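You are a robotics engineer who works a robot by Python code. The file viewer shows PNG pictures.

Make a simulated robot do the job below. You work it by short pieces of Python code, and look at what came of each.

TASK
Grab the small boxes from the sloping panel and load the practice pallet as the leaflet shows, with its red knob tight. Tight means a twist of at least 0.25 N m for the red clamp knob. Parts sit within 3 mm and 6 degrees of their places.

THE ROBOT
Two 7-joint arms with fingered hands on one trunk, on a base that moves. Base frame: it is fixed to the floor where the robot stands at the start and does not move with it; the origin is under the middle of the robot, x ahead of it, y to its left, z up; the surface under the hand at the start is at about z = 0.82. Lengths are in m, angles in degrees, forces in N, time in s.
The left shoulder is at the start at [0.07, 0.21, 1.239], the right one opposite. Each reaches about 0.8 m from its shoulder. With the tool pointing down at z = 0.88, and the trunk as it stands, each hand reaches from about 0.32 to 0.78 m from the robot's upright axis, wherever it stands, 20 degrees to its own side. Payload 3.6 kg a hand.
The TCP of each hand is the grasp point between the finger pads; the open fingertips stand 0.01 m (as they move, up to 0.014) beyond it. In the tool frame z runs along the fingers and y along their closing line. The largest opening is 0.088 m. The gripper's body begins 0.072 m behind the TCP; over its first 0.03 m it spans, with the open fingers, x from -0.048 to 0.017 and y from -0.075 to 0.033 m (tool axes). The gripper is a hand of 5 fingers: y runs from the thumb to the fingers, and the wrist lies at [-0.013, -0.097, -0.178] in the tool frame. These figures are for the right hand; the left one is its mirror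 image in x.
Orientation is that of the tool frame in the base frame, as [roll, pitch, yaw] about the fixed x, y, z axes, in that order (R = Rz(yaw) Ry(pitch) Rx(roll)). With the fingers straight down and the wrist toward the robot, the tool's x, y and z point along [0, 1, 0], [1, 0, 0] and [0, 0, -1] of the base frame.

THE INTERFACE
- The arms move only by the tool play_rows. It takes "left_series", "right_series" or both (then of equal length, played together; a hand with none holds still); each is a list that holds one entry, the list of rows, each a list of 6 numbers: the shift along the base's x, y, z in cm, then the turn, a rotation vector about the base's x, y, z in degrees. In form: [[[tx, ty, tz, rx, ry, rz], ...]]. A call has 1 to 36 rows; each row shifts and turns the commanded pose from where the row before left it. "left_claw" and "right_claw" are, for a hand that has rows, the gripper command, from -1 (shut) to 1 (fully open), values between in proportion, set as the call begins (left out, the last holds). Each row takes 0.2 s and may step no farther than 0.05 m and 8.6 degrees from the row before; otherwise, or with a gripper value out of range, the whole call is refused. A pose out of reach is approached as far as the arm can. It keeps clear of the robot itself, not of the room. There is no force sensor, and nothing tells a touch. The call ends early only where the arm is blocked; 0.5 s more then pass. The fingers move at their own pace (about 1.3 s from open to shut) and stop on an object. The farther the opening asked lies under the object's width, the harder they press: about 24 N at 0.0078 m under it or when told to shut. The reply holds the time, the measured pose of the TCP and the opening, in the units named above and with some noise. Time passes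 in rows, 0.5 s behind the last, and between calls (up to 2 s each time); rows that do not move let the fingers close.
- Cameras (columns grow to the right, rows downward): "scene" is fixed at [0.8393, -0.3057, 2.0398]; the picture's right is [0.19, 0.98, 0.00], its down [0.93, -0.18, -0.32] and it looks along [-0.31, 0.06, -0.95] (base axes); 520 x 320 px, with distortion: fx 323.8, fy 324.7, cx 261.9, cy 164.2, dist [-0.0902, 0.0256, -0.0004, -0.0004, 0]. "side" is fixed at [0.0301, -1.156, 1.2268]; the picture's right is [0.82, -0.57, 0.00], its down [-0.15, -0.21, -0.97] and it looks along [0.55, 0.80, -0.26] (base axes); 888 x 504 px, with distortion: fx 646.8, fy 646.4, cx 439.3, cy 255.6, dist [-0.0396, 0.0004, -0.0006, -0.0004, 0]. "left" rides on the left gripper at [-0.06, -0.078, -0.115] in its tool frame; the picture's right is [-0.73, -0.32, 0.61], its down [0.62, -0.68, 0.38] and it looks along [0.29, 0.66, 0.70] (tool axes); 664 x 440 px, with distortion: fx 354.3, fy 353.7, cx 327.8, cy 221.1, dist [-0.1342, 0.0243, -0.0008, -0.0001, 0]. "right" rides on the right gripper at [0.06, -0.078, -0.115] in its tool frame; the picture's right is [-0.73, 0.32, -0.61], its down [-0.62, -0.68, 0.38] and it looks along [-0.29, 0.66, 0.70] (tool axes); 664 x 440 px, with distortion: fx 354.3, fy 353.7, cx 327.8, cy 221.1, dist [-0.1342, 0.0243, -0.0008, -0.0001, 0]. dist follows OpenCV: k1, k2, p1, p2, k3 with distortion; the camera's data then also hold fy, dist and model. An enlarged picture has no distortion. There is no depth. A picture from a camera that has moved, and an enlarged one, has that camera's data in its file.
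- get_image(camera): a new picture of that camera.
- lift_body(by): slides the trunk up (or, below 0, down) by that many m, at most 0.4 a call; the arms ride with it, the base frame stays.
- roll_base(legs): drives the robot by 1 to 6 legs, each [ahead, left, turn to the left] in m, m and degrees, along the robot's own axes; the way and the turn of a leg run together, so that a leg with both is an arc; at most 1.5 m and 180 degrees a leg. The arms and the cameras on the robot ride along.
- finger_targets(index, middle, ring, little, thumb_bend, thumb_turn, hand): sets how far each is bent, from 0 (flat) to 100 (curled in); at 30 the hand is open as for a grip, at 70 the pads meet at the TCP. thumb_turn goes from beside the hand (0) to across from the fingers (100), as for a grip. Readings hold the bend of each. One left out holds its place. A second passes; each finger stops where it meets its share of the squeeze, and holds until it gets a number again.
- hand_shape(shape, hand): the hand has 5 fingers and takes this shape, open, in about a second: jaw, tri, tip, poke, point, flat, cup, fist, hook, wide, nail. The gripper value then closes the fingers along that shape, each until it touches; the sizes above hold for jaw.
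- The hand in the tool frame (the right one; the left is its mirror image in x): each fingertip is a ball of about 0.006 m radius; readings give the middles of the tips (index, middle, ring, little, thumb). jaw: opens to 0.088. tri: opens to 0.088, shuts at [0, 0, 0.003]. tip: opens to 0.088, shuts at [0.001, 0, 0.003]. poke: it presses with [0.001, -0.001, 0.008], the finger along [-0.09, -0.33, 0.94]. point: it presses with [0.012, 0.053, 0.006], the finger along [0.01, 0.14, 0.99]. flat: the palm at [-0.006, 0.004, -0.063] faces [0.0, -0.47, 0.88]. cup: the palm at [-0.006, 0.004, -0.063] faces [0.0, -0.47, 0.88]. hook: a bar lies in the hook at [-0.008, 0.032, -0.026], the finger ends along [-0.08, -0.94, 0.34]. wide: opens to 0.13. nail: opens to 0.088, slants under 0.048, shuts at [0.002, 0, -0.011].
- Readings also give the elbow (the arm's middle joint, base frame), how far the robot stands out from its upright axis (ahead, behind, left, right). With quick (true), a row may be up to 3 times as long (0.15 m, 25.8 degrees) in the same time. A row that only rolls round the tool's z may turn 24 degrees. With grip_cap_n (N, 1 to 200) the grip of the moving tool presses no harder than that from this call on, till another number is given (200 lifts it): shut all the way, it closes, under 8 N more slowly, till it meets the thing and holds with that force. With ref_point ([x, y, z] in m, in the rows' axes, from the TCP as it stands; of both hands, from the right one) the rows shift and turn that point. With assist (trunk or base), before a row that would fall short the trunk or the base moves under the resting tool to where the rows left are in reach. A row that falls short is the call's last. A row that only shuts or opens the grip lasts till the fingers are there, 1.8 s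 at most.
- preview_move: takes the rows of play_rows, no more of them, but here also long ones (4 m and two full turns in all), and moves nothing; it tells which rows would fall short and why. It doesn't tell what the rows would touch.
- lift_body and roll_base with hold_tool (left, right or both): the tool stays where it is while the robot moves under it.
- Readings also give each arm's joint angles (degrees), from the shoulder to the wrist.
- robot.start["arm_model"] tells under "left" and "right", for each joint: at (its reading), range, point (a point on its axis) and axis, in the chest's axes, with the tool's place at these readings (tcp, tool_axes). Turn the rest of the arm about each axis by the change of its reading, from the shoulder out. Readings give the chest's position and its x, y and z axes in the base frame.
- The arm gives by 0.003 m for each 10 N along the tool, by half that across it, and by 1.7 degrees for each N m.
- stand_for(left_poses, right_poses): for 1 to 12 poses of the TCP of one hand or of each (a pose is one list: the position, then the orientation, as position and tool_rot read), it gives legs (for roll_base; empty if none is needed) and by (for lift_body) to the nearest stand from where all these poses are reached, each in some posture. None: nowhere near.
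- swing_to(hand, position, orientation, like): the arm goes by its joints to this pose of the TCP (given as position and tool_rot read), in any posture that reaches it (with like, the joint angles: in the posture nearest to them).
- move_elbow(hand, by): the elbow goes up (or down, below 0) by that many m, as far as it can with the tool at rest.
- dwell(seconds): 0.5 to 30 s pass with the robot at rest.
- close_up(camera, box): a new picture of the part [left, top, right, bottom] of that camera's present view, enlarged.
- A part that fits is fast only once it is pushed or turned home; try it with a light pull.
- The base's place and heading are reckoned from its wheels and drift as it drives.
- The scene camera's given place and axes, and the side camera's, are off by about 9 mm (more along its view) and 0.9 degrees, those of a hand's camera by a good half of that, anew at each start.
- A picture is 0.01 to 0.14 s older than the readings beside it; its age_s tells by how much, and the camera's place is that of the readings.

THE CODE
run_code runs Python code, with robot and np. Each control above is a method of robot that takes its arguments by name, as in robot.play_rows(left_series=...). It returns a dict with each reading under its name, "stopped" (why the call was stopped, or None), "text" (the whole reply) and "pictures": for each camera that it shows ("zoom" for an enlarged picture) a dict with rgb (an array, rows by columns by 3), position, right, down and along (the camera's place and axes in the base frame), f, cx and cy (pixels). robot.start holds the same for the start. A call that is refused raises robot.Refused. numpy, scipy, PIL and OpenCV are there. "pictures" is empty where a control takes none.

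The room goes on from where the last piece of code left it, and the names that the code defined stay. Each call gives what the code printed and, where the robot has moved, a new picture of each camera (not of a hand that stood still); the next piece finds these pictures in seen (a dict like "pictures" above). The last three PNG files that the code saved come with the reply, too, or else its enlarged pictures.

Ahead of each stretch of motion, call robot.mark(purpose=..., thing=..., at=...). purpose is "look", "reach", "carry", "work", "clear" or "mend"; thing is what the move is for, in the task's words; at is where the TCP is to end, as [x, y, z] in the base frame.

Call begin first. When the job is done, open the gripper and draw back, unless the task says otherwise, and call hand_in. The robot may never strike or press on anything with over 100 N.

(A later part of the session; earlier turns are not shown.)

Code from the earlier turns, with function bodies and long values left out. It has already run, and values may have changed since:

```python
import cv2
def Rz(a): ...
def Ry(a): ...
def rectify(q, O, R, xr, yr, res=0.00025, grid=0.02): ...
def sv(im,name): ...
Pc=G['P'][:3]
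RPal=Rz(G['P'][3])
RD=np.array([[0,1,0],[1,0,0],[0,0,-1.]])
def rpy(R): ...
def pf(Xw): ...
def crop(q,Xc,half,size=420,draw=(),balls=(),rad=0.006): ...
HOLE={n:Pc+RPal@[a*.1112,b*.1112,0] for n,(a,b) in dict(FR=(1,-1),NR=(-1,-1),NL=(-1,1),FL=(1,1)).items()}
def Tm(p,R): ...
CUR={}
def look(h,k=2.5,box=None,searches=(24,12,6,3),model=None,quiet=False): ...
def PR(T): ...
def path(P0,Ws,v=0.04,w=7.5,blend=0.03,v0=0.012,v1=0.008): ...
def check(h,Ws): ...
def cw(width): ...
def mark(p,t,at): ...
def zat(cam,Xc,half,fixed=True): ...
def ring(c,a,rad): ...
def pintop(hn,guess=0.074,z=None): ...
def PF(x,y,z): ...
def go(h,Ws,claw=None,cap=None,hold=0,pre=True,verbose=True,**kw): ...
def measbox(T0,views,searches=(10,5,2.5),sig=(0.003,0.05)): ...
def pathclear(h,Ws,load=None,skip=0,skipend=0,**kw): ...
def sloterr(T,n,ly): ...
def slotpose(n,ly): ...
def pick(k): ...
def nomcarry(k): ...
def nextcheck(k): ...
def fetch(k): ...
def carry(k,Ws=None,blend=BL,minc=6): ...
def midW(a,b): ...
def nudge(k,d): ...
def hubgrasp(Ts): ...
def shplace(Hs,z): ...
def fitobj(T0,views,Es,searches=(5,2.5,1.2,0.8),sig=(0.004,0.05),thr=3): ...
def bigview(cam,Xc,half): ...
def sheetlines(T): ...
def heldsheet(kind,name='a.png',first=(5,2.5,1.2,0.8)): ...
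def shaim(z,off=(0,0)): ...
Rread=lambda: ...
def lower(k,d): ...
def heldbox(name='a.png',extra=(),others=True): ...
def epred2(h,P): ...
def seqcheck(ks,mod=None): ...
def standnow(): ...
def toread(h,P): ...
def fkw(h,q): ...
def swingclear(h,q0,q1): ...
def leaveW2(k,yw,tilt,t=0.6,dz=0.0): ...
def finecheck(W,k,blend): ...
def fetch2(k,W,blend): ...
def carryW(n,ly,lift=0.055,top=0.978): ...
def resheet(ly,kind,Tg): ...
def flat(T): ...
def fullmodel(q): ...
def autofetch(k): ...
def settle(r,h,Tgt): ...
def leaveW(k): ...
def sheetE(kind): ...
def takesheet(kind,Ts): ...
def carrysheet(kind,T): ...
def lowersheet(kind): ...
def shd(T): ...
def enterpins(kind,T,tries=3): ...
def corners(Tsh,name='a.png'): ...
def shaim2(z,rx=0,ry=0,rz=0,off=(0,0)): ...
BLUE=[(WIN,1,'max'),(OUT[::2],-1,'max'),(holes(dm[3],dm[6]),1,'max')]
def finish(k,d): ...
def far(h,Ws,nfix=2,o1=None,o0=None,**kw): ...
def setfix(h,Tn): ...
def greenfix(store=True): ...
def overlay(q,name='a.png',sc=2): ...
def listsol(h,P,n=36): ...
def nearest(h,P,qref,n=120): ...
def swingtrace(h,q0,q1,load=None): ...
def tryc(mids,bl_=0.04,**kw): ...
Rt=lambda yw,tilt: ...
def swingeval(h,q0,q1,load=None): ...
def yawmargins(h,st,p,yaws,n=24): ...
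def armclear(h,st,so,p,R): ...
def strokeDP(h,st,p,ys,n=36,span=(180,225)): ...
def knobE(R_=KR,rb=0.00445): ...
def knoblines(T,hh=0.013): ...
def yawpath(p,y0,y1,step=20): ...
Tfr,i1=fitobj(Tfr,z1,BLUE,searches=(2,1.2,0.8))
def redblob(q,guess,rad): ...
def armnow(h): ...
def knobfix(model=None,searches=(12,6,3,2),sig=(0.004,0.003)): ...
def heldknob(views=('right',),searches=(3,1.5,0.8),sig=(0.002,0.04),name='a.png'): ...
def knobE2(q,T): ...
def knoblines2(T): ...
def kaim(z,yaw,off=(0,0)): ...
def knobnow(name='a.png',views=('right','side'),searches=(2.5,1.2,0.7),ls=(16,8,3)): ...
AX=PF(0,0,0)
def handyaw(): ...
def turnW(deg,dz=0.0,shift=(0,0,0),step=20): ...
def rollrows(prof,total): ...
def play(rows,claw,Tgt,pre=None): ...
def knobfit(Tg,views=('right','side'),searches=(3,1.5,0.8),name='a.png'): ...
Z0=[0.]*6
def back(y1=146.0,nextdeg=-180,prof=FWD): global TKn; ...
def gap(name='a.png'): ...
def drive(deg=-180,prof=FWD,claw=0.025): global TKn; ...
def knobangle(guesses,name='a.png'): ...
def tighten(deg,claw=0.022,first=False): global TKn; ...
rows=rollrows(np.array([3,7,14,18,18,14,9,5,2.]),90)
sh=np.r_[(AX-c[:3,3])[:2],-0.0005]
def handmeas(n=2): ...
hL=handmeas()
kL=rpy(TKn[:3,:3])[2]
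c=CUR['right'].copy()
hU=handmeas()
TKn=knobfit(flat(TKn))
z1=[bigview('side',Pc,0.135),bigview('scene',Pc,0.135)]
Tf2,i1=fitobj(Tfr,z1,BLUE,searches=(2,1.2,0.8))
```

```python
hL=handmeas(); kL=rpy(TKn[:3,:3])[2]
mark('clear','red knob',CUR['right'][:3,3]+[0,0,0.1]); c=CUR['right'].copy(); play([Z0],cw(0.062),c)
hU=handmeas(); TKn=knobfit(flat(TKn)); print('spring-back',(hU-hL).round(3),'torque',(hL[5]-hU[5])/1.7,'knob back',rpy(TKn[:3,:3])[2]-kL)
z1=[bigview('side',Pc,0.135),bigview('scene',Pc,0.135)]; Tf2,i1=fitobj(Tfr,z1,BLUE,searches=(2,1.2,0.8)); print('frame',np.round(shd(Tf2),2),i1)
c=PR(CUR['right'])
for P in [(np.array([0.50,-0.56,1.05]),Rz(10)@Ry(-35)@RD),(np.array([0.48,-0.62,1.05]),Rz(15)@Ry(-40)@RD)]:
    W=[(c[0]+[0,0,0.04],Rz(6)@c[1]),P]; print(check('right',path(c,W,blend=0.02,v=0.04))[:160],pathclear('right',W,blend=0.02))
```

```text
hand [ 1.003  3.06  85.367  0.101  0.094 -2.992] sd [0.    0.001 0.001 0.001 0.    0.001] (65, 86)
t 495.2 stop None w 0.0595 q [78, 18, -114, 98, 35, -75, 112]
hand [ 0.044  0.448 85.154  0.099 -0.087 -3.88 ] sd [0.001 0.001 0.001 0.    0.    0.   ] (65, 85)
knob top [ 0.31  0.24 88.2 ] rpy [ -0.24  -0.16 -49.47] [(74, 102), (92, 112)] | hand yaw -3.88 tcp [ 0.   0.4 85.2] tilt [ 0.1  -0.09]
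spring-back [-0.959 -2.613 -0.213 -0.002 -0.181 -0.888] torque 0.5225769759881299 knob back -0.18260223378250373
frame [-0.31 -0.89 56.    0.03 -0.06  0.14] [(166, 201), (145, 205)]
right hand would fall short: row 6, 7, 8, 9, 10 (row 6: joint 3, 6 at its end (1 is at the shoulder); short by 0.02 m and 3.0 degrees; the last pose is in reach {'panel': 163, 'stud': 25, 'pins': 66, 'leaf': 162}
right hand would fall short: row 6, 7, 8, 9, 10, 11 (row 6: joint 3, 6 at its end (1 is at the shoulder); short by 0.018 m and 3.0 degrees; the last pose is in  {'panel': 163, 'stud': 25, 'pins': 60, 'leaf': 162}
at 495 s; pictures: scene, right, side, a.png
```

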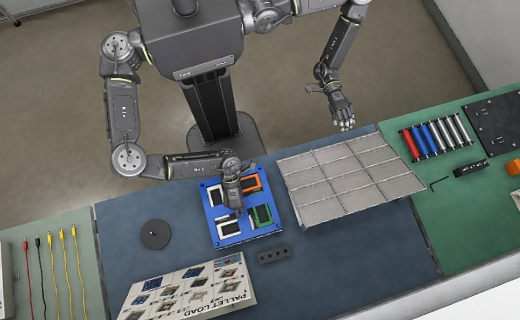

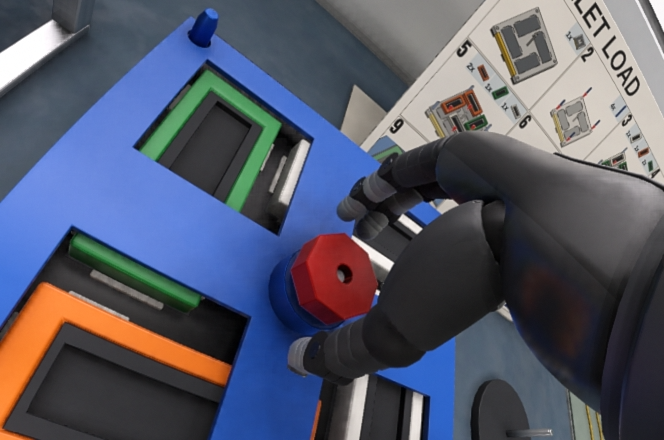

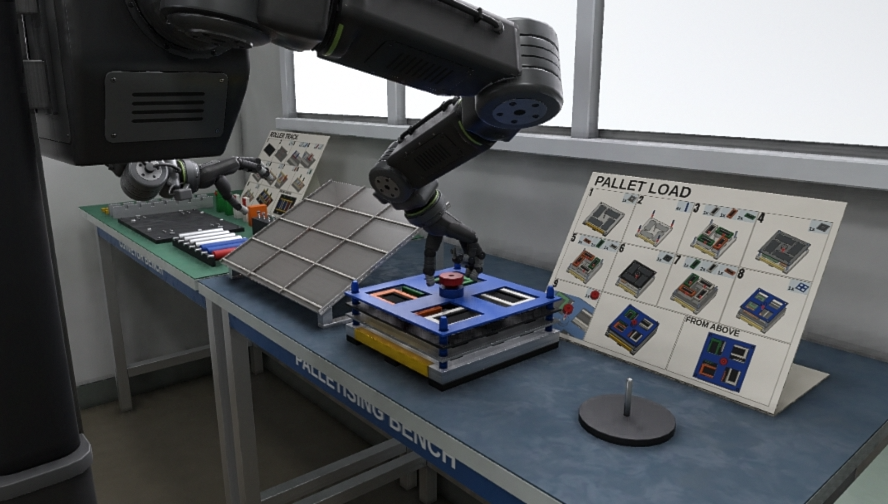

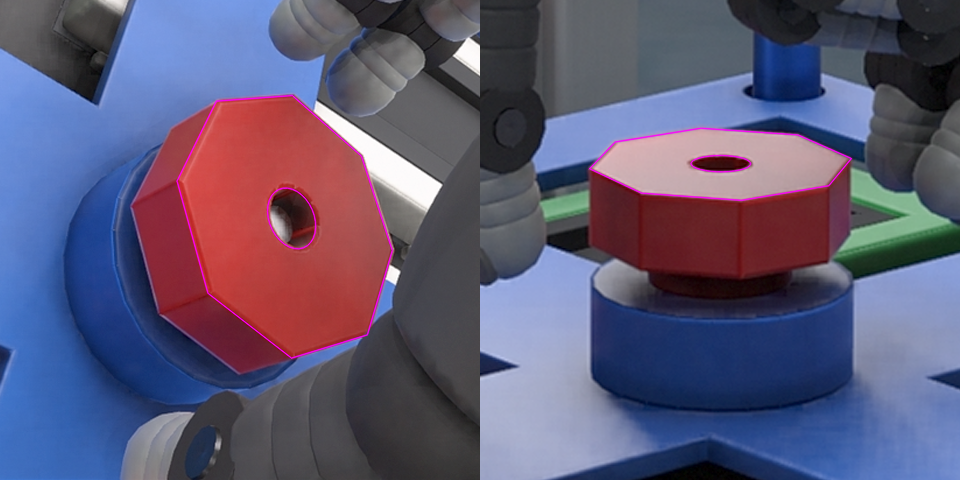

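```python
good=None
for P in [(np.array([0.55,-0.55,1.04]),Rz(55)@Ry(-25)@RD),(np.array([0.58,-0.54,1.04]),Rz(65)@Ry(-15)@RD),(np.array([0.60,-0.52,1.05]),Rz(75)@RD)]:
    W=[(c[0]+[0,0,0.04],Rz(8)@c[1]),P]; t=check('right',path(c,W,blend=0.015,v=0.04,v0=0.008)); cl=pathclear('right',W,blend=0.015); print(t[:160],cl)
    if 'every' in t: good=W; break
mark('clear','red knob',good[-1][0]); go('right',good,claw=cw(0.07),blend=0.015,v=0.04,v0=0.008)
z1=[bigview('side',Pc,0.15),bigview('scene',Pc,0.15)]; Tf2,i1=fitobj(Tfr,z1,BLUE,searches=(2,1.2,0.8)); print('frame',np.round(shd(Tf2),2),i1)
zs=[zat('side',TKn[:3,3],0.03),zat('scene',TKn[:3,3],0.03)]; Tk3,ik=fitobj(flat(TKn),zs,knobE2,searches=(2,1.2,0.7),sig=(0.002,0.05)); print('knob',np.round(pf(Tk3[:3,3])*1000,2),np.round(rpy(Tk3[:3,:3]),2),ik)
print({hn:pintop(hn)[0] for hn in HOLE})
im=rectify(z1[1],PF(0,0,0.052),RPal,(-0.14,0.14),(-0.14,0.14),res=0.00045,grid=0)
lf=zat('side',np.array([0.83,-0.66,0.89]),0.09)['rgb']
sv(np.hstack([im,cv2.resize(lf,(int(lf.shape[1]*im.shape[0]/lf.shape[0]),im.shape[0]))]),'a.png'); sv(crop(z1[0],PF(0,0,0.04),0.2,1200)[250:950],'b.png')
```

```text
every row is in reach {'panel': 163, 'stud': 25, 'pins': 71, 'leaf': 161}
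go right 13 rows t 498.3 stop None err mm [-1.3 -0.6 -0.3] [ 0.  -0.3 -0.1] w 0.0675 q [100, 86, -134, 127, -4, 0, 71]
frame [-0.36 -0.88 55.98  0.01 -0.07  0.13] [(179, 204), (161, 218)]
knob [ 0.22  0.22 88.19] [ -0.02  -0.18 -49.66] [(91, 101), (73, 86)]
{'FR': np.float64(72.42), 'NR': np.float64(74.69), 'NL': np.float64(72.49), 'FL': np.float64(73.03)}
at 498 s; pictures: scene, right, side, a.png, b.png
```

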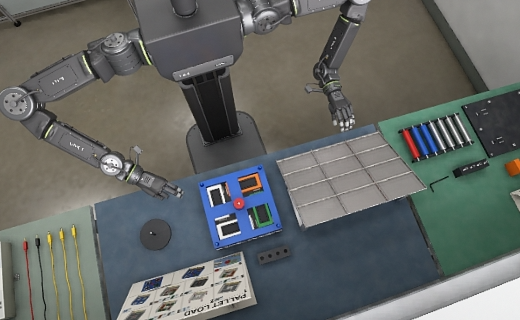

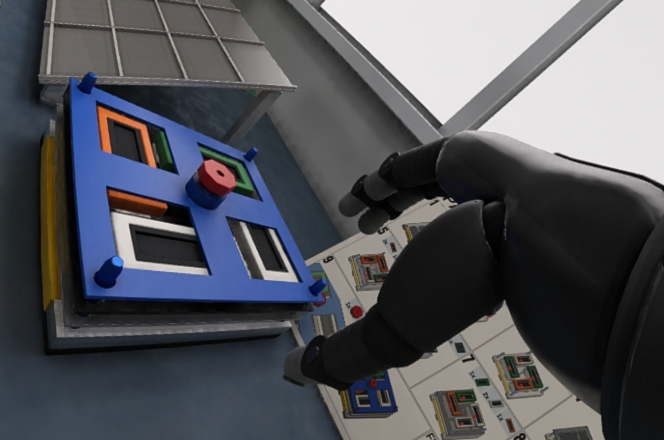

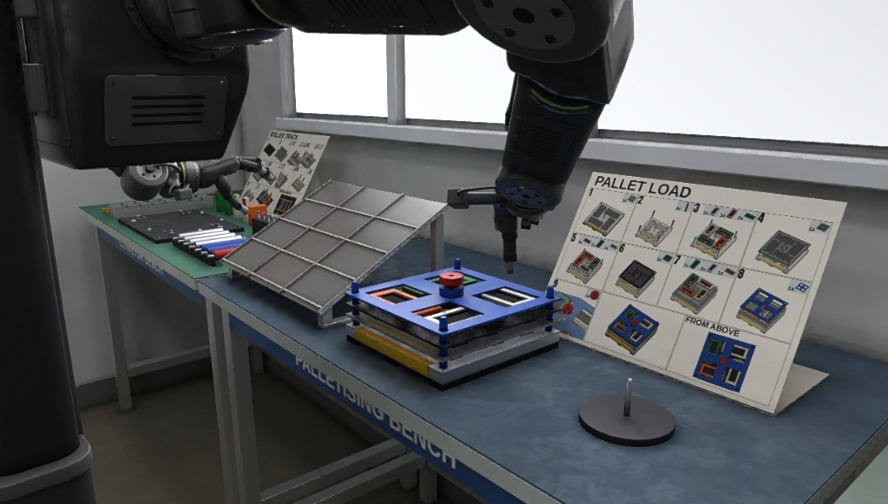

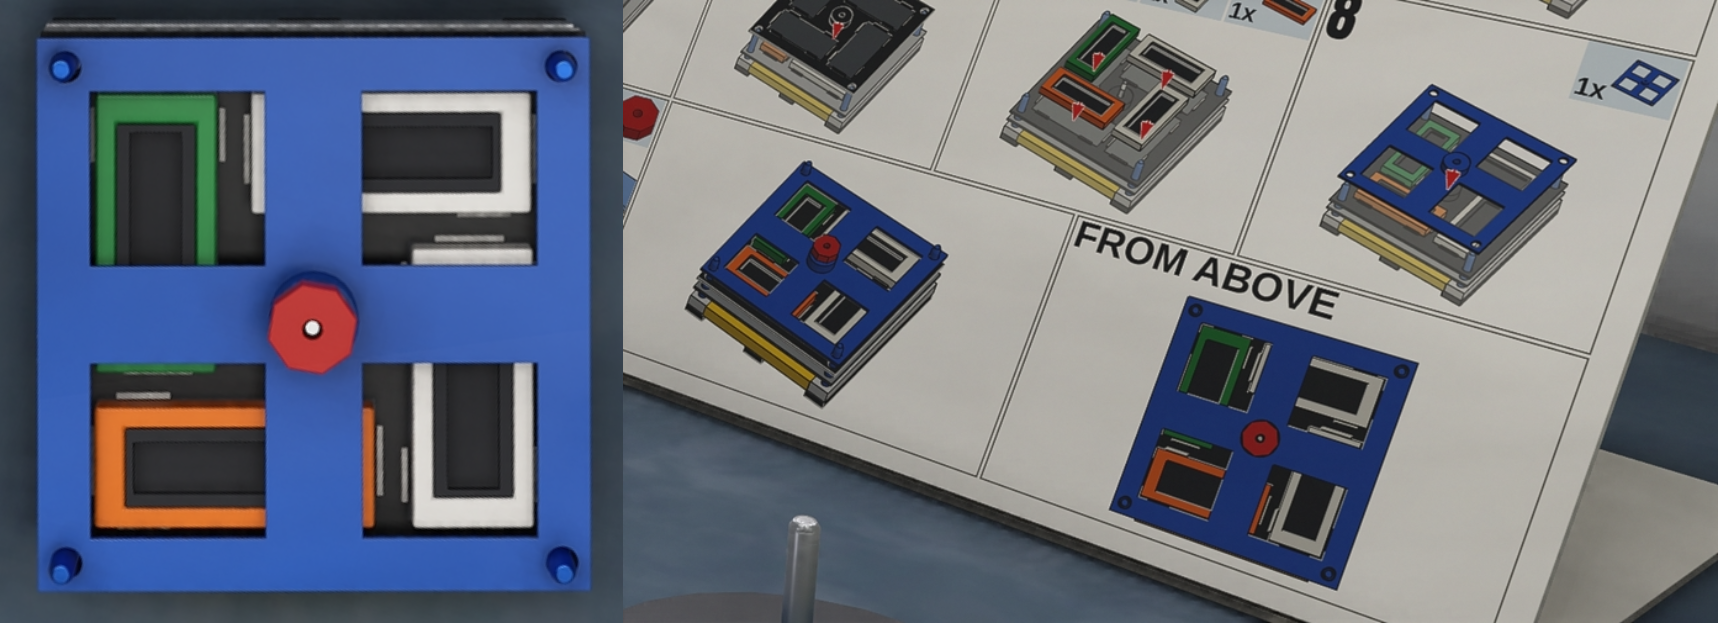

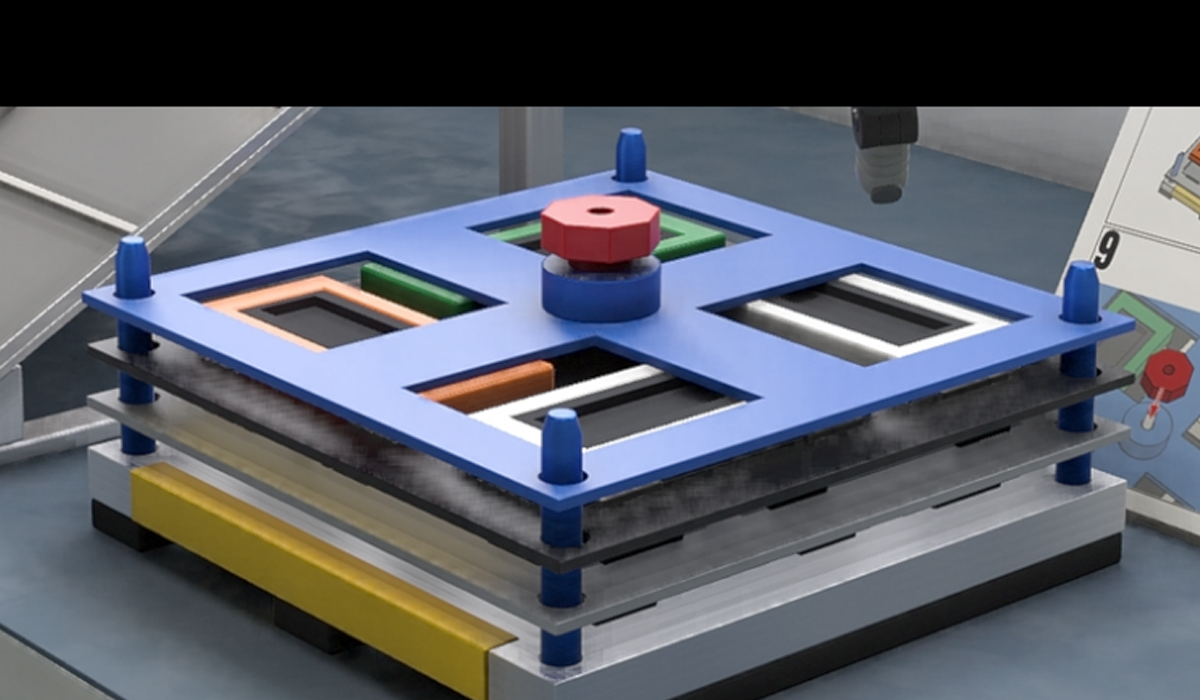

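```python
ims=[crop(zat('side',HOLE[hn]+[0,0,0.07],0.03),HOLE[hn]+[0,0,0.068],0.02,330,draw=[ring(HOLE[hn]+[0,0,0.0743],np.array([0,0,1.]),0.004)]) for hn in ['FR','NR','NL','FL']]
sv(np.hstack(ims),'a.png')
s0=robot.start['pictures']['scene']['rgb']; s1=robot.get_image(camera='scene')['pictures']['scene']['rgb']
sv(cv2.resize(np.hstack([s0,s1]),None,fx=1.6,fy=1.6,interpolation=cv2.INTER_CUBIC),'b.png')
for n in 'ABCD':
    T0=Tm(*slotpose(n,2)); T,info=measbox(T0,[zat('side',T0[:3,3],0.07),zat('scene',T0[:3,3],0.07)],searches=(4,2.5),sig=(0.002,0.005)); print(n,info,end=' '); sloterr(T,n,2)
```

```text
A [(47, 52), (41, 57)] box vs slot (across, along, up | rx ry rz) [-0.    0.27 -0.46 -0.25  0.24  0.  ]
B [(44, 47), (41, 57)] box vs slot (across, along, up | rx ry rz) [ 0.26  0.52 -0.68 -0.04 -0.48 -0.03]
C [(59, 59), (41, 57)] box vs slot (across, along, up | rx ry rz) [-0.13  0.57 -0.19  0.03  0.37 -0.  ]
D [(3, 7), (53, 59)] box vs slot (across, along, up | rx ry rz) [ 0.16  0.19 -0.09 -0.01  0.   -0.1 ]
at 498 s; pictures: a.png, b.png
```

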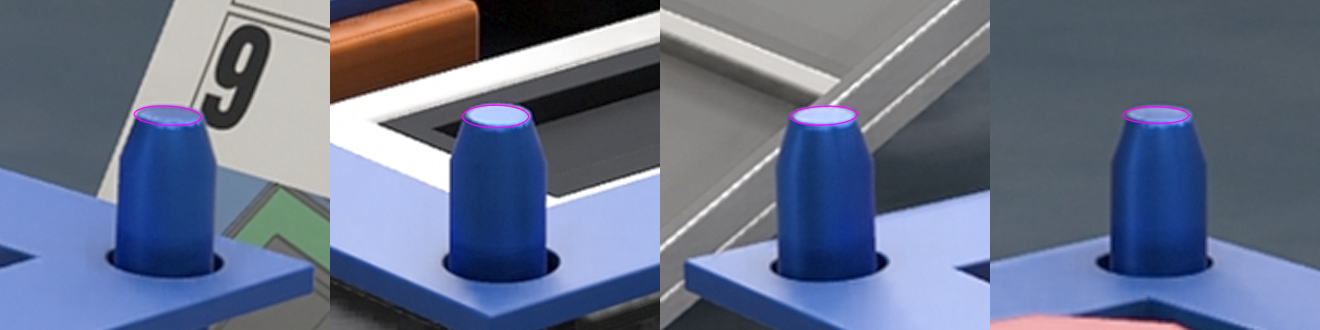

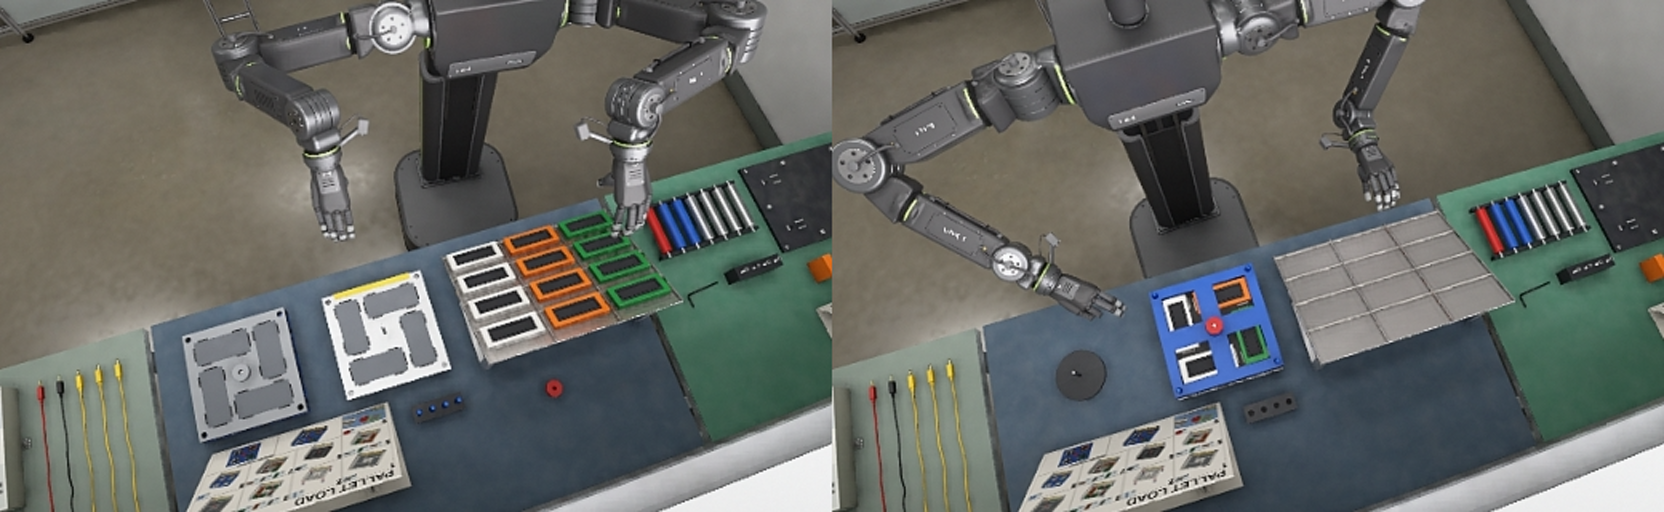

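Request:
hand_in()

```text
Handed in.
```

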